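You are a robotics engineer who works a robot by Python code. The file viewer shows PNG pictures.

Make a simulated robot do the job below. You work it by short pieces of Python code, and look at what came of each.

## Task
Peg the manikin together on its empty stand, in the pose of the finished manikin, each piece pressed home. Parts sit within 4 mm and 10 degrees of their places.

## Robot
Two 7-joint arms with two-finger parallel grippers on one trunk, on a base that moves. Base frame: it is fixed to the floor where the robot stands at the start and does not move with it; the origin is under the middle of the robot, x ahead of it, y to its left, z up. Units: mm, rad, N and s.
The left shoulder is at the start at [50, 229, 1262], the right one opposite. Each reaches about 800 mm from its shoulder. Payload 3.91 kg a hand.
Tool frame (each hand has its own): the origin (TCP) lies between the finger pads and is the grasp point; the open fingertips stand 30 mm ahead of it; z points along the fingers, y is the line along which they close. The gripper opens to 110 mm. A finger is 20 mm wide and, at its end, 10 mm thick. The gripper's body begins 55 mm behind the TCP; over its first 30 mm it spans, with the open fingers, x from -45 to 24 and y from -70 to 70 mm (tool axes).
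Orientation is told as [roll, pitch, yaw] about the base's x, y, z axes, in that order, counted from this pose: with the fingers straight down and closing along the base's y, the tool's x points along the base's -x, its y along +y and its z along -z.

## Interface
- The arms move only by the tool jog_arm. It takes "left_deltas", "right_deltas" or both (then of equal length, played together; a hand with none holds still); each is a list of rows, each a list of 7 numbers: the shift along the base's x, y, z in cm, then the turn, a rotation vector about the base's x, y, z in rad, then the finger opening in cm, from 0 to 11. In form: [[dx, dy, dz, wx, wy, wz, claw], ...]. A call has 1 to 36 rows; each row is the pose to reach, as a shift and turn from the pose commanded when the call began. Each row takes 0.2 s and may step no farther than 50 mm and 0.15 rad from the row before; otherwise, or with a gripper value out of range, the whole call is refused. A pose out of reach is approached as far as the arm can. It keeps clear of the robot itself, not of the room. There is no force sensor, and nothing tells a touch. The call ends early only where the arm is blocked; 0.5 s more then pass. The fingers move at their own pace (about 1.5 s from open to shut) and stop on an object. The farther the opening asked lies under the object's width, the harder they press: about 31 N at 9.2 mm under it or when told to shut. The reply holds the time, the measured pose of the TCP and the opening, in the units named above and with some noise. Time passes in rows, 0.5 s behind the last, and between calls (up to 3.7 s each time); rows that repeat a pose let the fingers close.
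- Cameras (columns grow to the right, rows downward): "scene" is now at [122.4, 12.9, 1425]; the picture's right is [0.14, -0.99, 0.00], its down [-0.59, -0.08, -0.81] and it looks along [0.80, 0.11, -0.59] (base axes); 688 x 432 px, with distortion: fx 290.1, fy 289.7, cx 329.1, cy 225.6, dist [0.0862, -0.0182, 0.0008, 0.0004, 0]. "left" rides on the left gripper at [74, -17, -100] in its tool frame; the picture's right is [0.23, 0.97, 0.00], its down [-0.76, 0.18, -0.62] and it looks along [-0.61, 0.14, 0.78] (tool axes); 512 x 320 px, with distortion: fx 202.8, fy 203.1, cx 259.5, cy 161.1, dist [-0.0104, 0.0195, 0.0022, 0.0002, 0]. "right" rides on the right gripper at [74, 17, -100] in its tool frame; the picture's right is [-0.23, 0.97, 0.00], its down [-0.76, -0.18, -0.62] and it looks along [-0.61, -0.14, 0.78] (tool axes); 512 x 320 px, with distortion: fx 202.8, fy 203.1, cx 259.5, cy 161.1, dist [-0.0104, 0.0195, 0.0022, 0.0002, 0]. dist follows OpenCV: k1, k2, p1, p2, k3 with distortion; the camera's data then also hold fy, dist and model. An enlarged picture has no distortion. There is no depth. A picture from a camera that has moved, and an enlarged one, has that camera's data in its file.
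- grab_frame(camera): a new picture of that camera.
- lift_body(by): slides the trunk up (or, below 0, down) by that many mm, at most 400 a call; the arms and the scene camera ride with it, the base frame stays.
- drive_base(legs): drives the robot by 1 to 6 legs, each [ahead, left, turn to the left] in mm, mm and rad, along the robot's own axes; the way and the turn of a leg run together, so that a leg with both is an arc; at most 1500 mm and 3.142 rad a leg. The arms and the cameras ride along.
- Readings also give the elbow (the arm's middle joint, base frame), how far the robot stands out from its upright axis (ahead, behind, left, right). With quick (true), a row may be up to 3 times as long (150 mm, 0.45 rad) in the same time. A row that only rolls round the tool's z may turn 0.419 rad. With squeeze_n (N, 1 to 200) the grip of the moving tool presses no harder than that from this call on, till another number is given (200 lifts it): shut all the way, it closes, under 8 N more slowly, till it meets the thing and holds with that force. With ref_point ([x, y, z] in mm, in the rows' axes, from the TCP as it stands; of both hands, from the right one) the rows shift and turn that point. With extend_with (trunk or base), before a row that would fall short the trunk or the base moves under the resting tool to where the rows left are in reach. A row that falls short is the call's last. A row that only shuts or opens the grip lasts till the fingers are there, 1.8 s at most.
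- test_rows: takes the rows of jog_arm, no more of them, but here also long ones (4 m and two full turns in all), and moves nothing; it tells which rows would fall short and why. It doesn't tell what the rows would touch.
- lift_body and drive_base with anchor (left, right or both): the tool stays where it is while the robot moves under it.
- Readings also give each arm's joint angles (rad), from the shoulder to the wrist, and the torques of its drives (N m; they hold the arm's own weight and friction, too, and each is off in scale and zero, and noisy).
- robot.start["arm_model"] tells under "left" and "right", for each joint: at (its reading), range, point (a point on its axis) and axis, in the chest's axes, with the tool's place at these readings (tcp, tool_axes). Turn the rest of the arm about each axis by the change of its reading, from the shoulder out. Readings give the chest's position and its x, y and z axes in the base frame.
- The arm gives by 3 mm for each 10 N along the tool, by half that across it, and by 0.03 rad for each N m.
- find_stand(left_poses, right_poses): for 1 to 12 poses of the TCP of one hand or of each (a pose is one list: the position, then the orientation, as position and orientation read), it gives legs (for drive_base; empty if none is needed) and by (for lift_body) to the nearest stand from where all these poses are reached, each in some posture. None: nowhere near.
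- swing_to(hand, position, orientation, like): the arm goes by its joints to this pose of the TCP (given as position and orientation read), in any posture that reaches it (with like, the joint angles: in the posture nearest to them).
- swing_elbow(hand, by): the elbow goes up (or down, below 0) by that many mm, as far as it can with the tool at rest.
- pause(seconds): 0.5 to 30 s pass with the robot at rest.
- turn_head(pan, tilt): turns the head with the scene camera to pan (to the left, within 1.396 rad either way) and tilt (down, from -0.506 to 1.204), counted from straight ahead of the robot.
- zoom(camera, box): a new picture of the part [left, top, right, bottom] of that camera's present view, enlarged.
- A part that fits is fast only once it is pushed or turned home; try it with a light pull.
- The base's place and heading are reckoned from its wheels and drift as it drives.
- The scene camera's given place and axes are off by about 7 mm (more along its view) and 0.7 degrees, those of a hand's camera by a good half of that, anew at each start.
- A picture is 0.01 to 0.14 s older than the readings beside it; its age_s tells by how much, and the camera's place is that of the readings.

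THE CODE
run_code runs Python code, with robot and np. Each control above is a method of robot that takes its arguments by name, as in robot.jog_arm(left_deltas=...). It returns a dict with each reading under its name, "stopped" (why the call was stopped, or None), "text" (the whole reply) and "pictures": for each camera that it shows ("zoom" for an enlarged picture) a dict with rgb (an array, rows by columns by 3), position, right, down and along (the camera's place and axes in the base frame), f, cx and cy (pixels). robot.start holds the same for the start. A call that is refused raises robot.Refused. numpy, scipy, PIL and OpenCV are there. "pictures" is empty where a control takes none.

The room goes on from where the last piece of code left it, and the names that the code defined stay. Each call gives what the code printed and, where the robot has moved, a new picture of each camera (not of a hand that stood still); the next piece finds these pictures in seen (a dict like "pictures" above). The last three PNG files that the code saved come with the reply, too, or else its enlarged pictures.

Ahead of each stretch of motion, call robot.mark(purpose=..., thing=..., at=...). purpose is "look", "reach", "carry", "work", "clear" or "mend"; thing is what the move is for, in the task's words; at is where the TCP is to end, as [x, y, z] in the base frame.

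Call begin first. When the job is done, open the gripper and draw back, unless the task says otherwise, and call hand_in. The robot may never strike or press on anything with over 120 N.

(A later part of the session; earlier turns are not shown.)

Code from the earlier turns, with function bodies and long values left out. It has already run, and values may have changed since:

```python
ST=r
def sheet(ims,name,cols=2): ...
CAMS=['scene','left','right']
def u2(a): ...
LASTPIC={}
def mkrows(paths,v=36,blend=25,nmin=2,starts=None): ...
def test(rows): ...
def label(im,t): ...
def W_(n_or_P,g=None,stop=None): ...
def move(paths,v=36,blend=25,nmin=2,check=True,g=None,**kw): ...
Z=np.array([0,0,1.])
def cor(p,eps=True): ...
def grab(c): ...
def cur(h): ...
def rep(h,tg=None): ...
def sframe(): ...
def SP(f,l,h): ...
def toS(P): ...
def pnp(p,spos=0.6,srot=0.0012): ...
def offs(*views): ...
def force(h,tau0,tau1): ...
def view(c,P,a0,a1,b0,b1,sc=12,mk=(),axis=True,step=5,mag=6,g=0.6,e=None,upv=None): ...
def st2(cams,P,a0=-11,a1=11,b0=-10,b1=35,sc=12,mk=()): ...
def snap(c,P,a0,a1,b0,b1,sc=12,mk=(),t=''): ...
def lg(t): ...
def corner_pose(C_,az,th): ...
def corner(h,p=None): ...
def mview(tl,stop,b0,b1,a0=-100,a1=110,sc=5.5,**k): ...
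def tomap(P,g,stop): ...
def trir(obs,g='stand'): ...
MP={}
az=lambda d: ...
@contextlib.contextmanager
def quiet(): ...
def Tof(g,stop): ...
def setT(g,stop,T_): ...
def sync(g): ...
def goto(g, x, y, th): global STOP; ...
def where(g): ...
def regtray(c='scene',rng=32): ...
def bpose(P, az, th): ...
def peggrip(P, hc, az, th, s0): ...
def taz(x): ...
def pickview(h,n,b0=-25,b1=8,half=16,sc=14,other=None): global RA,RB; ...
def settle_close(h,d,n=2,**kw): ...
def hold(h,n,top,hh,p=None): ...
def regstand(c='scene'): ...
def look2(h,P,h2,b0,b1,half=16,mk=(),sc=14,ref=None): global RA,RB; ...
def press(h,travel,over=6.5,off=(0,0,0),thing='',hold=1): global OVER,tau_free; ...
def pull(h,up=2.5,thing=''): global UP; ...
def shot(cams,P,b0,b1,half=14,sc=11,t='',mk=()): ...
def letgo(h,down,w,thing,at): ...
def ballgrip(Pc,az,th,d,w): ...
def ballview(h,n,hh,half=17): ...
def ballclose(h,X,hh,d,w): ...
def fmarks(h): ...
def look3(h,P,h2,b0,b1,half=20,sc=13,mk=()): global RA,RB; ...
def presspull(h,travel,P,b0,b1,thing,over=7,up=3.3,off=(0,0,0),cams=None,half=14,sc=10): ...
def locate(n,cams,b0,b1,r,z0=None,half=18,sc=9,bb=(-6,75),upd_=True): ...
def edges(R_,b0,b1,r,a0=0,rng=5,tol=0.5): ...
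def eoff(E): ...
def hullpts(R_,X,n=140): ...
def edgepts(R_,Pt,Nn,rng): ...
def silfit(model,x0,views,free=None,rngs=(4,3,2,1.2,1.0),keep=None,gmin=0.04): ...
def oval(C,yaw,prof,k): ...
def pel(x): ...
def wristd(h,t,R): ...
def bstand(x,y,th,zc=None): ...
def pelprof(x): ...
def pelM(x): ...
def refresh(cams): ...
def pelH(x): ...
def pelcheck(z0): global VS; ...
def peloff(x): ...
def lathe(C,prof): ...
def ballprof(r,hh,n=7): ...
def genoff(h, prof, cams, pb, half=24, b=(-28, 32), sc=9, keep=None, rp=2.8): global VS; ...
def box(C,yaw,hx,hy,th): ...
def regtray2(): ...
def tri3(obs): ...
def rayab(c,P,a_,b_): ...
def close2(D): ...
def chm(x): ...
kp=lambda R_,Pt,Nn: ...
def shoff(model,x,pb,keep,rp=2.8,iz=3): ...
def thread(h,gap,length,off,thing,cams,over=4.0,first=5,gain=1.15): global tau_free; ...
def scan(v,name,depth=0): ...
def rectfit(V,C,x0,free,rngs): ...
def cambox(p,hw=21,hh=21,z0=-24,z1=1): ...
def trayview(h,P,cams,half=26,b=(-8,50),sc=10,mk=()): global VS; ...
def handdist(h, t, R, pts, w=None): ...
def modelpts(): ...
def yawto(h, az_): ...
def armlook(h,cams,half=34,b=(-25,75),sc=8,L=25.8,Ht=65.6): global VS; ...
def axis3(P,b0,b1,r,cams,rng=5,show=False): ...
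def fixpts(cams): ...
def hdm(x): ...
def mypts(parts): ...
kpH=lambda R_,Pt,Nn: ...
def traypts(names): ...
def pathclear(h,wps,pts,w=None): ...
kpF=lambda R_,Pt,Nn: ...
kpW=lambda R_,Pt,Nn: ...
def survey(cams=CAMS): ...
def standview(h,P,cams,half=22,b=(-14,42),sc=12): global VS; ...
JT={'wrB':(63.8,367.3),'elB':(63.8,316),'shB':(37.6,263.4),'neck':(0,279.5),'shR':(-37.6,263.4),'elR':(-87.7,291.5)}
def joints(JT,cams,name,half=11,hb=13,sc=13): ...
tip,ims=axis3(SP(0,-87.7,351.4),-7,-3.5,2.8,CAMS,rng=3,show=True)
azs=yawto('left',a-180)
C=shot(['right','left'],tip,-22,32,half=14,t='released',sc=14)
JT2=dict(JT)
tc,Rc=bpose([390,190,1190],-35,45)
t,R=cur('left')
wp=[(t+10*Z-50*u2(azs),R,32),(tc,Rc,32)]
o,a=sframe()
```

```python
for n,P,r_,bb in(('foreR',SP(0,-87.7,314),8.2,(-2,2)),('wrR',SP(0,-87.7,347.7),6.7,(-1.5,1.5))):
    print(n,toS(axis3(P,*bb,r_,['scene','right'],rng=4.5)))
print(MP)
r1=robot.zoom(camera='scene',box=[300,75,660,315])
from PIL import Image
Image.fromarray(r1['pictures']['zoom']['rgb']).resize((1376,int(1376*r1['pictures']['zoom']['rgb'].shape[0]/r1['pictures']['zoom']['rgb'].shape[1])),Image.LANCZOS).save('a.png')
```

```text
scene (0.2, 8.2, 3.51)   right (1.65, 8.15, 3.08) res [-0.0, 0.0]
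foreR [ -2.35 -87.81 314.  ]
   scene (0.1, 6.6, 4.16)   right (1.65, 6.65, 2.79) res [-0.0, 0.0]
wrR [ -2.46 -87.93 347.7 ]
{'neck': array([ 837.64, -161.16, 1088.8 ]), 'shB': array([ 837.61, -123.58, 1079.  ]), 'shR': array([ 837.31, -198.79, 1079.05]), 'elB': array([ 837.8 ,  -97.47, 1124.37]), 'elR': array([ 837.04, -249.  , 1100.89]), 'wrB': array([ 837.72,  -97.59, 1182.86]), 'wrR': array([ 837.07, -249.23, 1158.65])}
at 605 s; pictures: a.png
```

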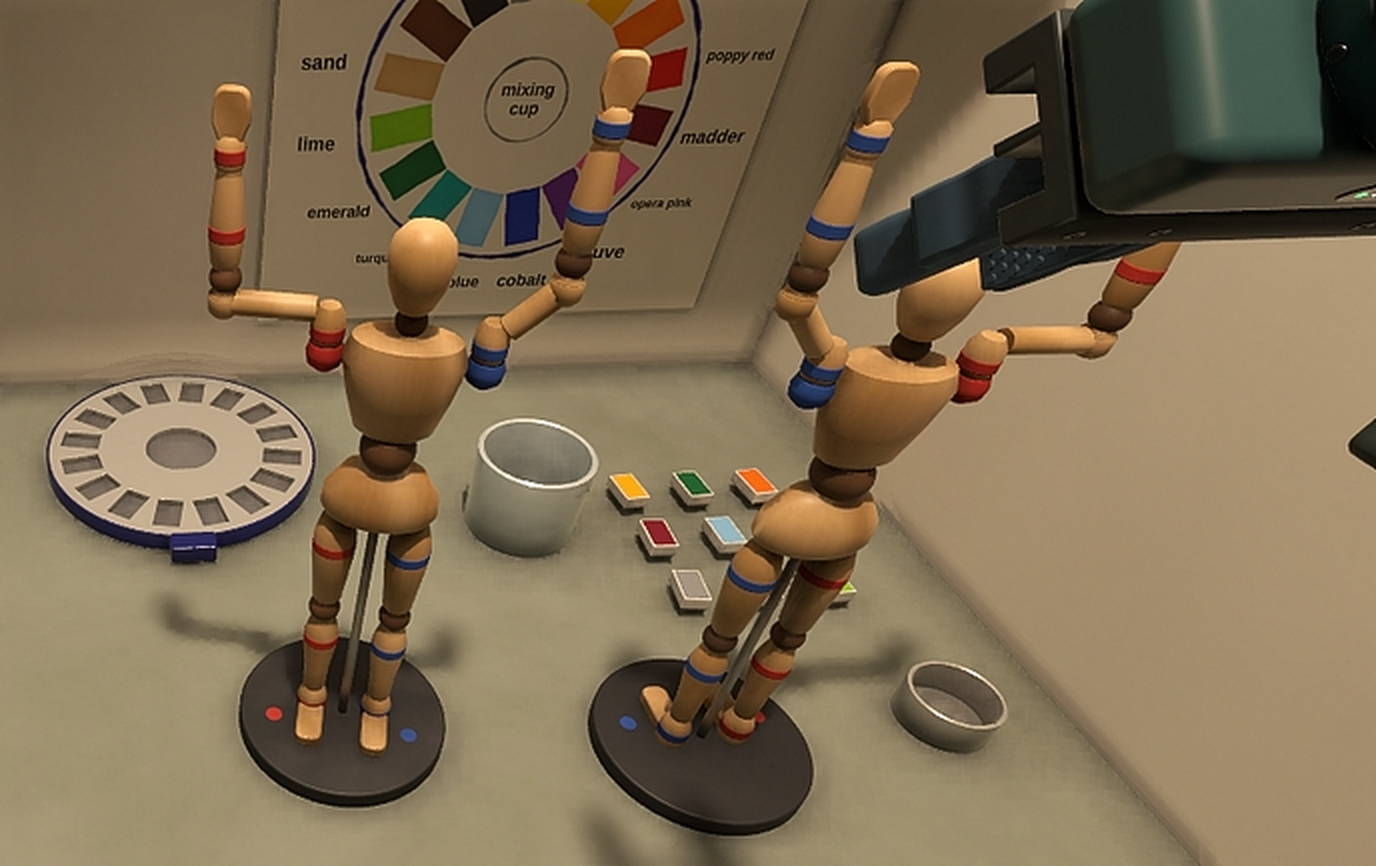

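```python
def MPt(f,l,h): return W_([837.45+f,-161.2+l,811+h],'stand')
ims=[]
for c in ['scene','left']:
  for nm,F in (('mine',SP),('model',MPt)):
    P=F(0,0,8);ef=F(1,0,8)-P;el=F(0,1,8)-P
    try:
        V=view(c,P,-50,50,-25,45,sc=7,e=-el,upv=ef,step=10,mk=[F(x,y,8) for x in (0,10,20,30) for y in(-17,17)]);ims.append(label(V.im,'                  '+nm))
    except Exception as e: print(c,nm,e)
sheet(ims,'a.png',cols=2);print(toS(W_('s0_pegB')),toS(W_('s0_pegR')))
```

```text
[-0.01 19.99  8.66] [  0.01 -19.99   8.71]
at 605 s; pictures: a.png
```

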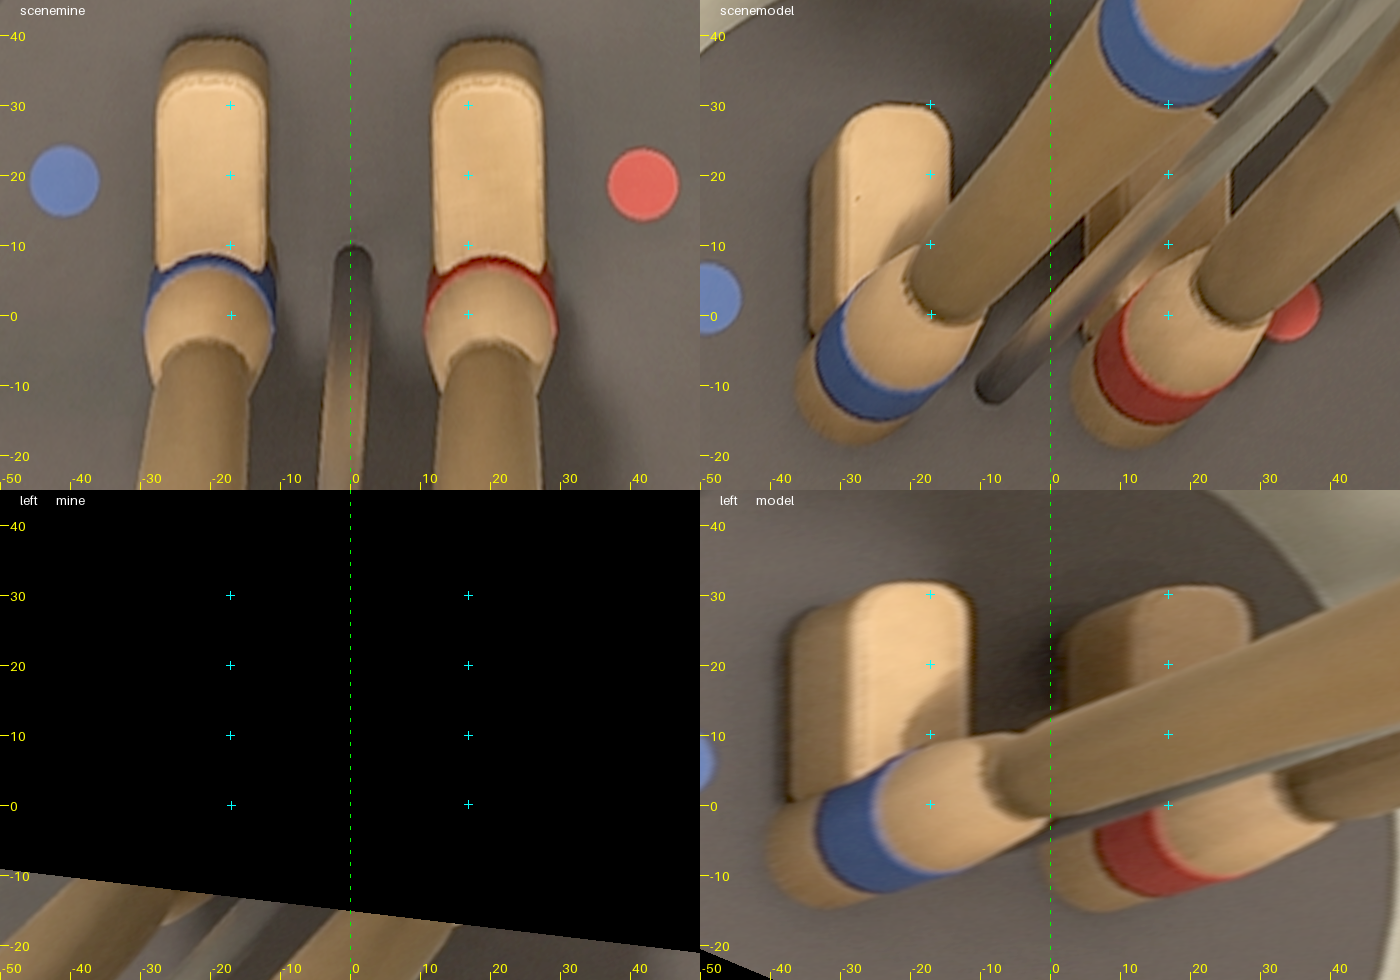

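```python
ims=[]
for c in CAMS:
  for nm,F in (('mine',SP),('model',MPt)):
    for s,(l,hh) in (('B',(63.8,384)),('R',(-87.7,360))):
        P=F(0,l,hh)
        try:
            V=view(c,P,-16,16,-22,24,sc=9,step=10,mk=[F(0,l+y,hh+4) for y in(-8.4,8.4)]);ims.append(label(V.im,'               '+nm+s))
            d=P-cor(LASTPIC[c])['position'];ef=F(1,0,0)-F(0,0,0);print(c,nm,s,'view az rel facing',round((np.degrees(np.arctan2(d[1],d[0])-np.arctan2(ef[1],ef[0]))+180)%360-180,1))
        except Exception as e: print(c,nm,e)
sheet(ims,'a.png',cols=4)
```

```text
scene mine B view az rel facing 168.4
scene mine R view az rel facing -172.4
scene model B view az rel facing -38.3
scene model R view az rel facing -49.7
left mine B view az rel facing 131.9
left mine R view az rel facing 146.9
left model B view az rel facing -69.7
left model R view az rel facing -73.9
right mine B view az rel facing -155.3
right mine R view az rel facing -132.8
right model B view az rel facing -12.6
right model R view az rel facing -39.8
at 605 s; pictures: a.png
```

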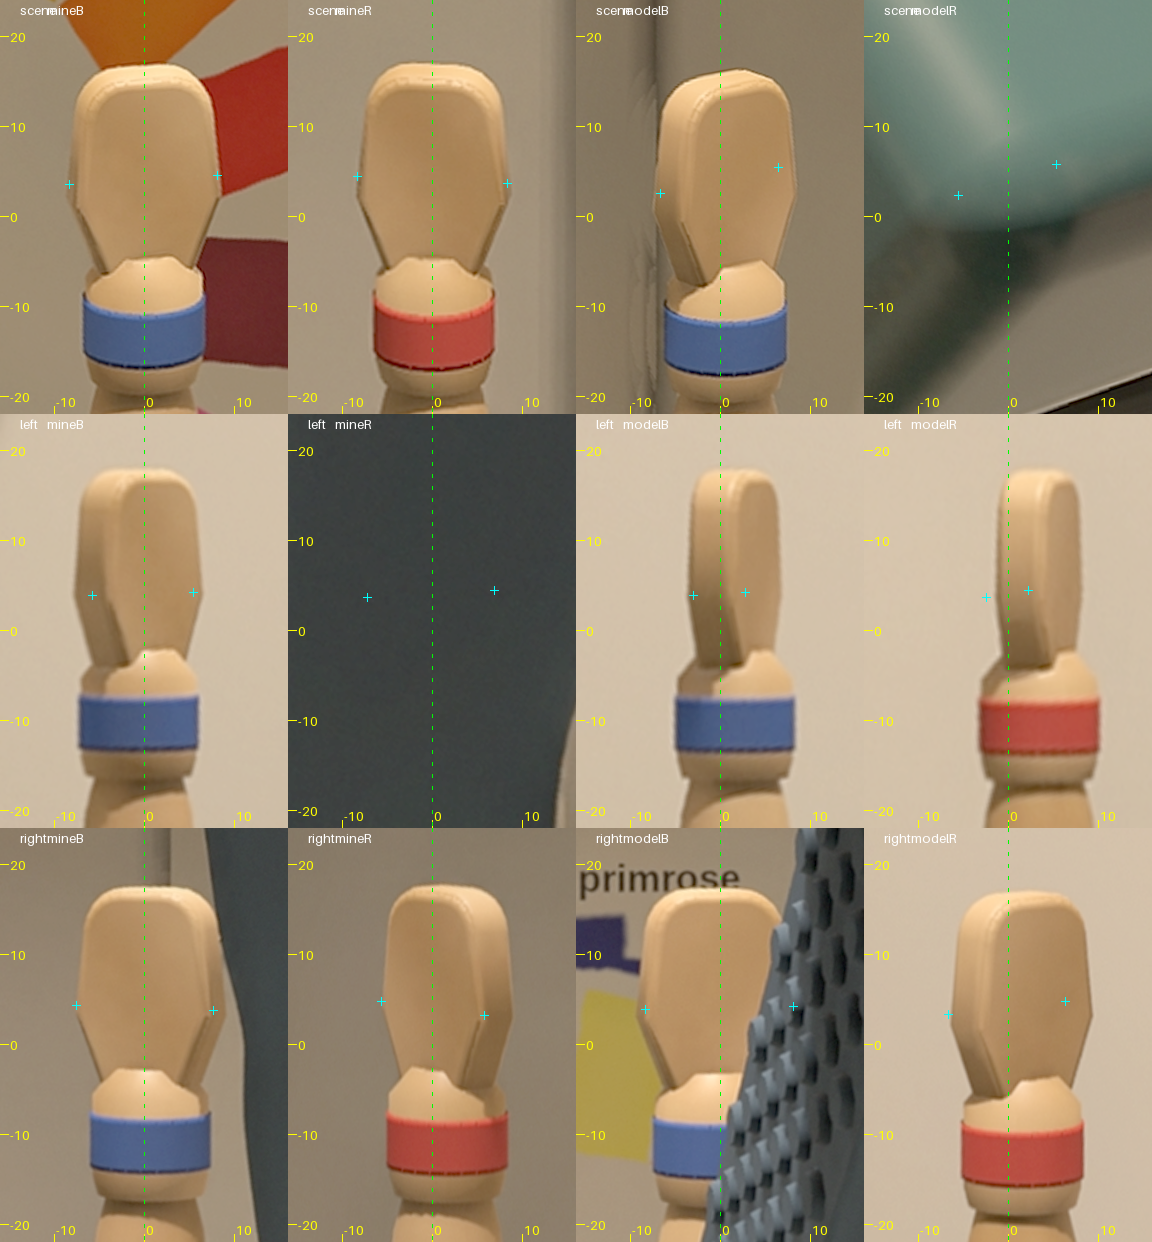

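```python
ims=[]
for nm,F in (('mine',SP),('model',MPt)):
    for c in ['scene','left','right']:
        V=view(c,F(0,0,120),-55,55,-125,215,sc=2.8,step=20,axis=False,mag=4);ims.append(label(V.im,'               '+nm))
sheet(ims,'a.png',cols=6)
```

```text
at 605 s; pictures: a.png
```

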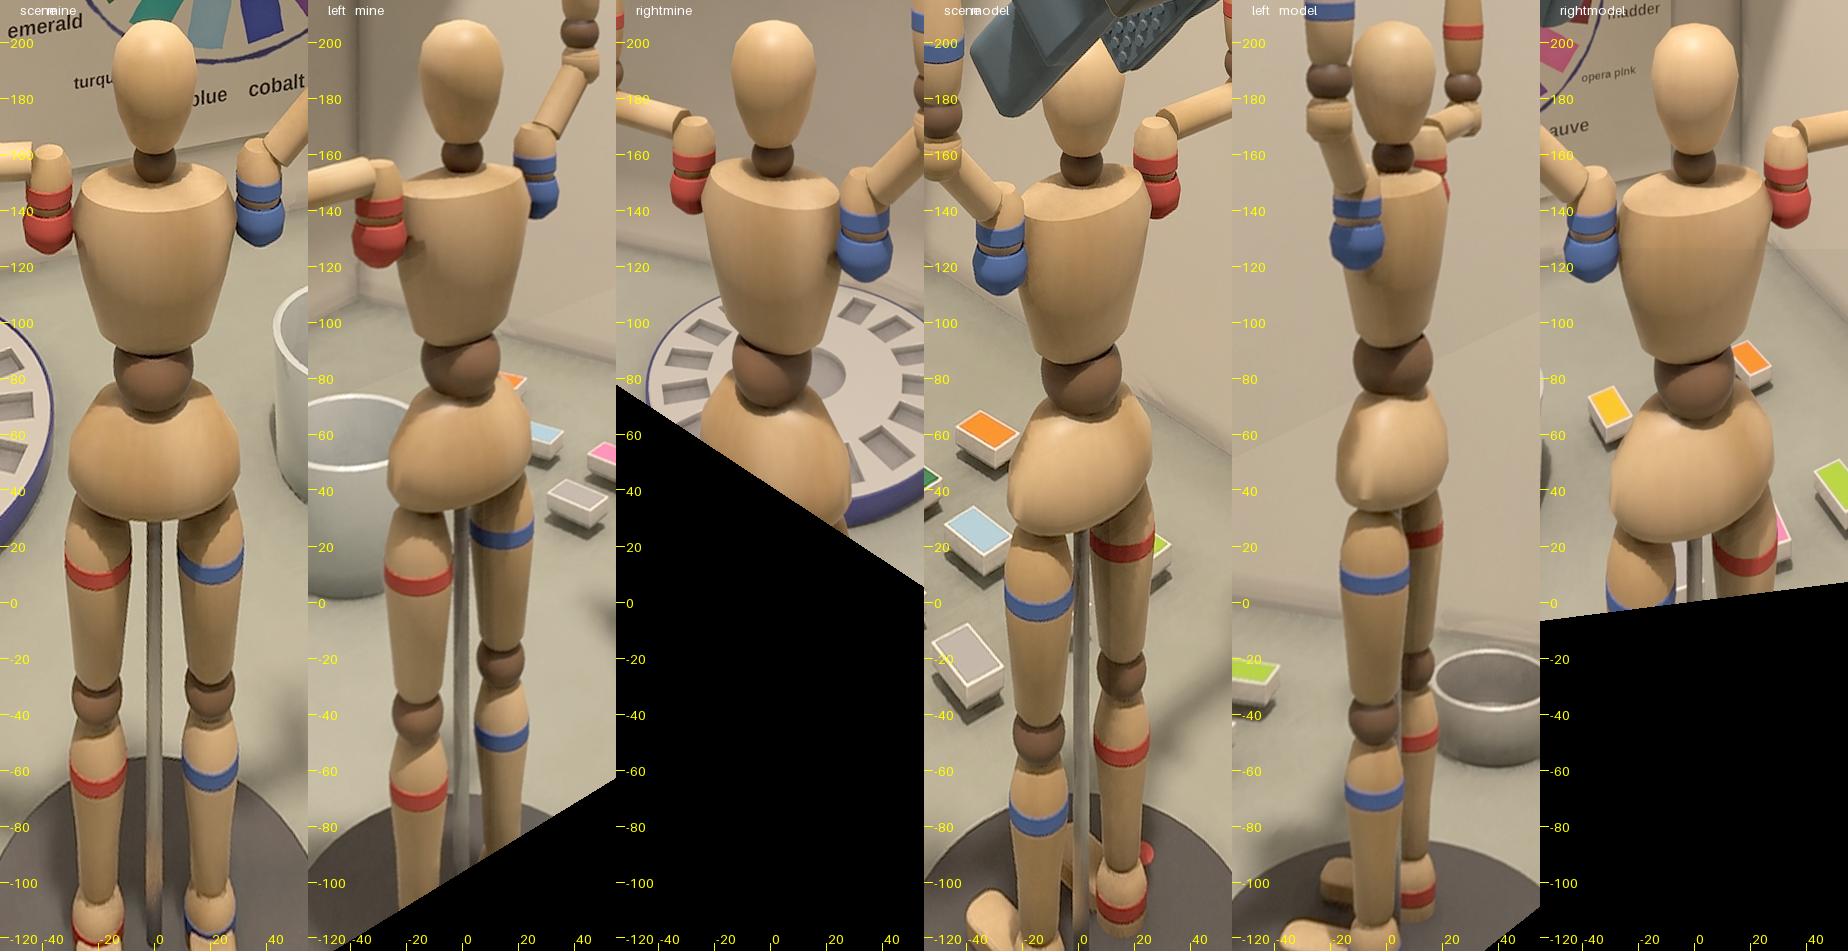

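```python
JL={'waistTop':(0,216),'waistBot':(0,197),'hipB':(20,160),'hipR':(-20,160),'kneeB':(20,86),'kneeR':(-20,86),'ankB':(20,18),'ankR':(-20,18)}
joints(JL,['scene','left'],'a.png',half=14,hb=17,sc=8)
pts=np.vstack([mypts(['barm','rarm','head','bfore','rfore','bhand','rhand']),modelpts()])
for h in('left','right'): print(h,ST[h+'_width'],handdist(h,*cur(h),pts,32))
```

```text
left 31.8 ('finger-', 237.0)
right 30.6 ('finger-', 83.9)
at 605 s; pictures: a.png
```

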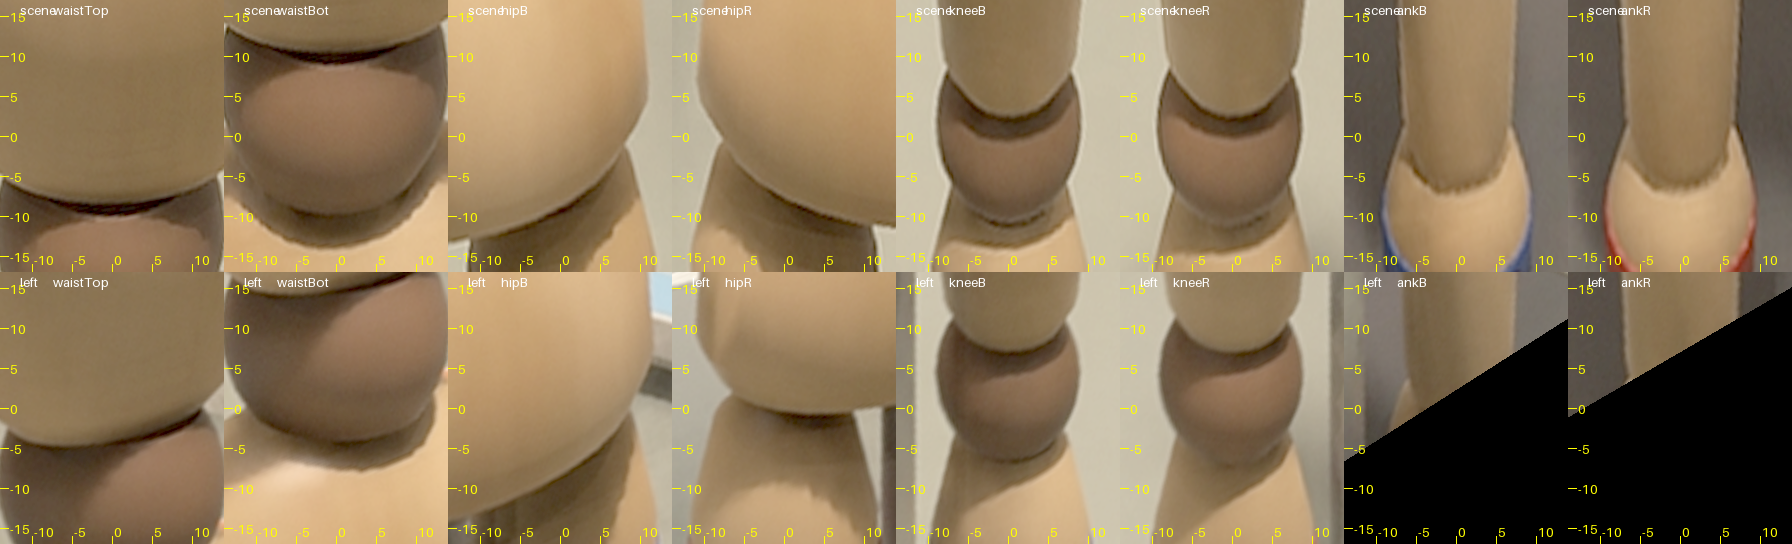

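Request:
hand_in()

```text
Handed in.
```

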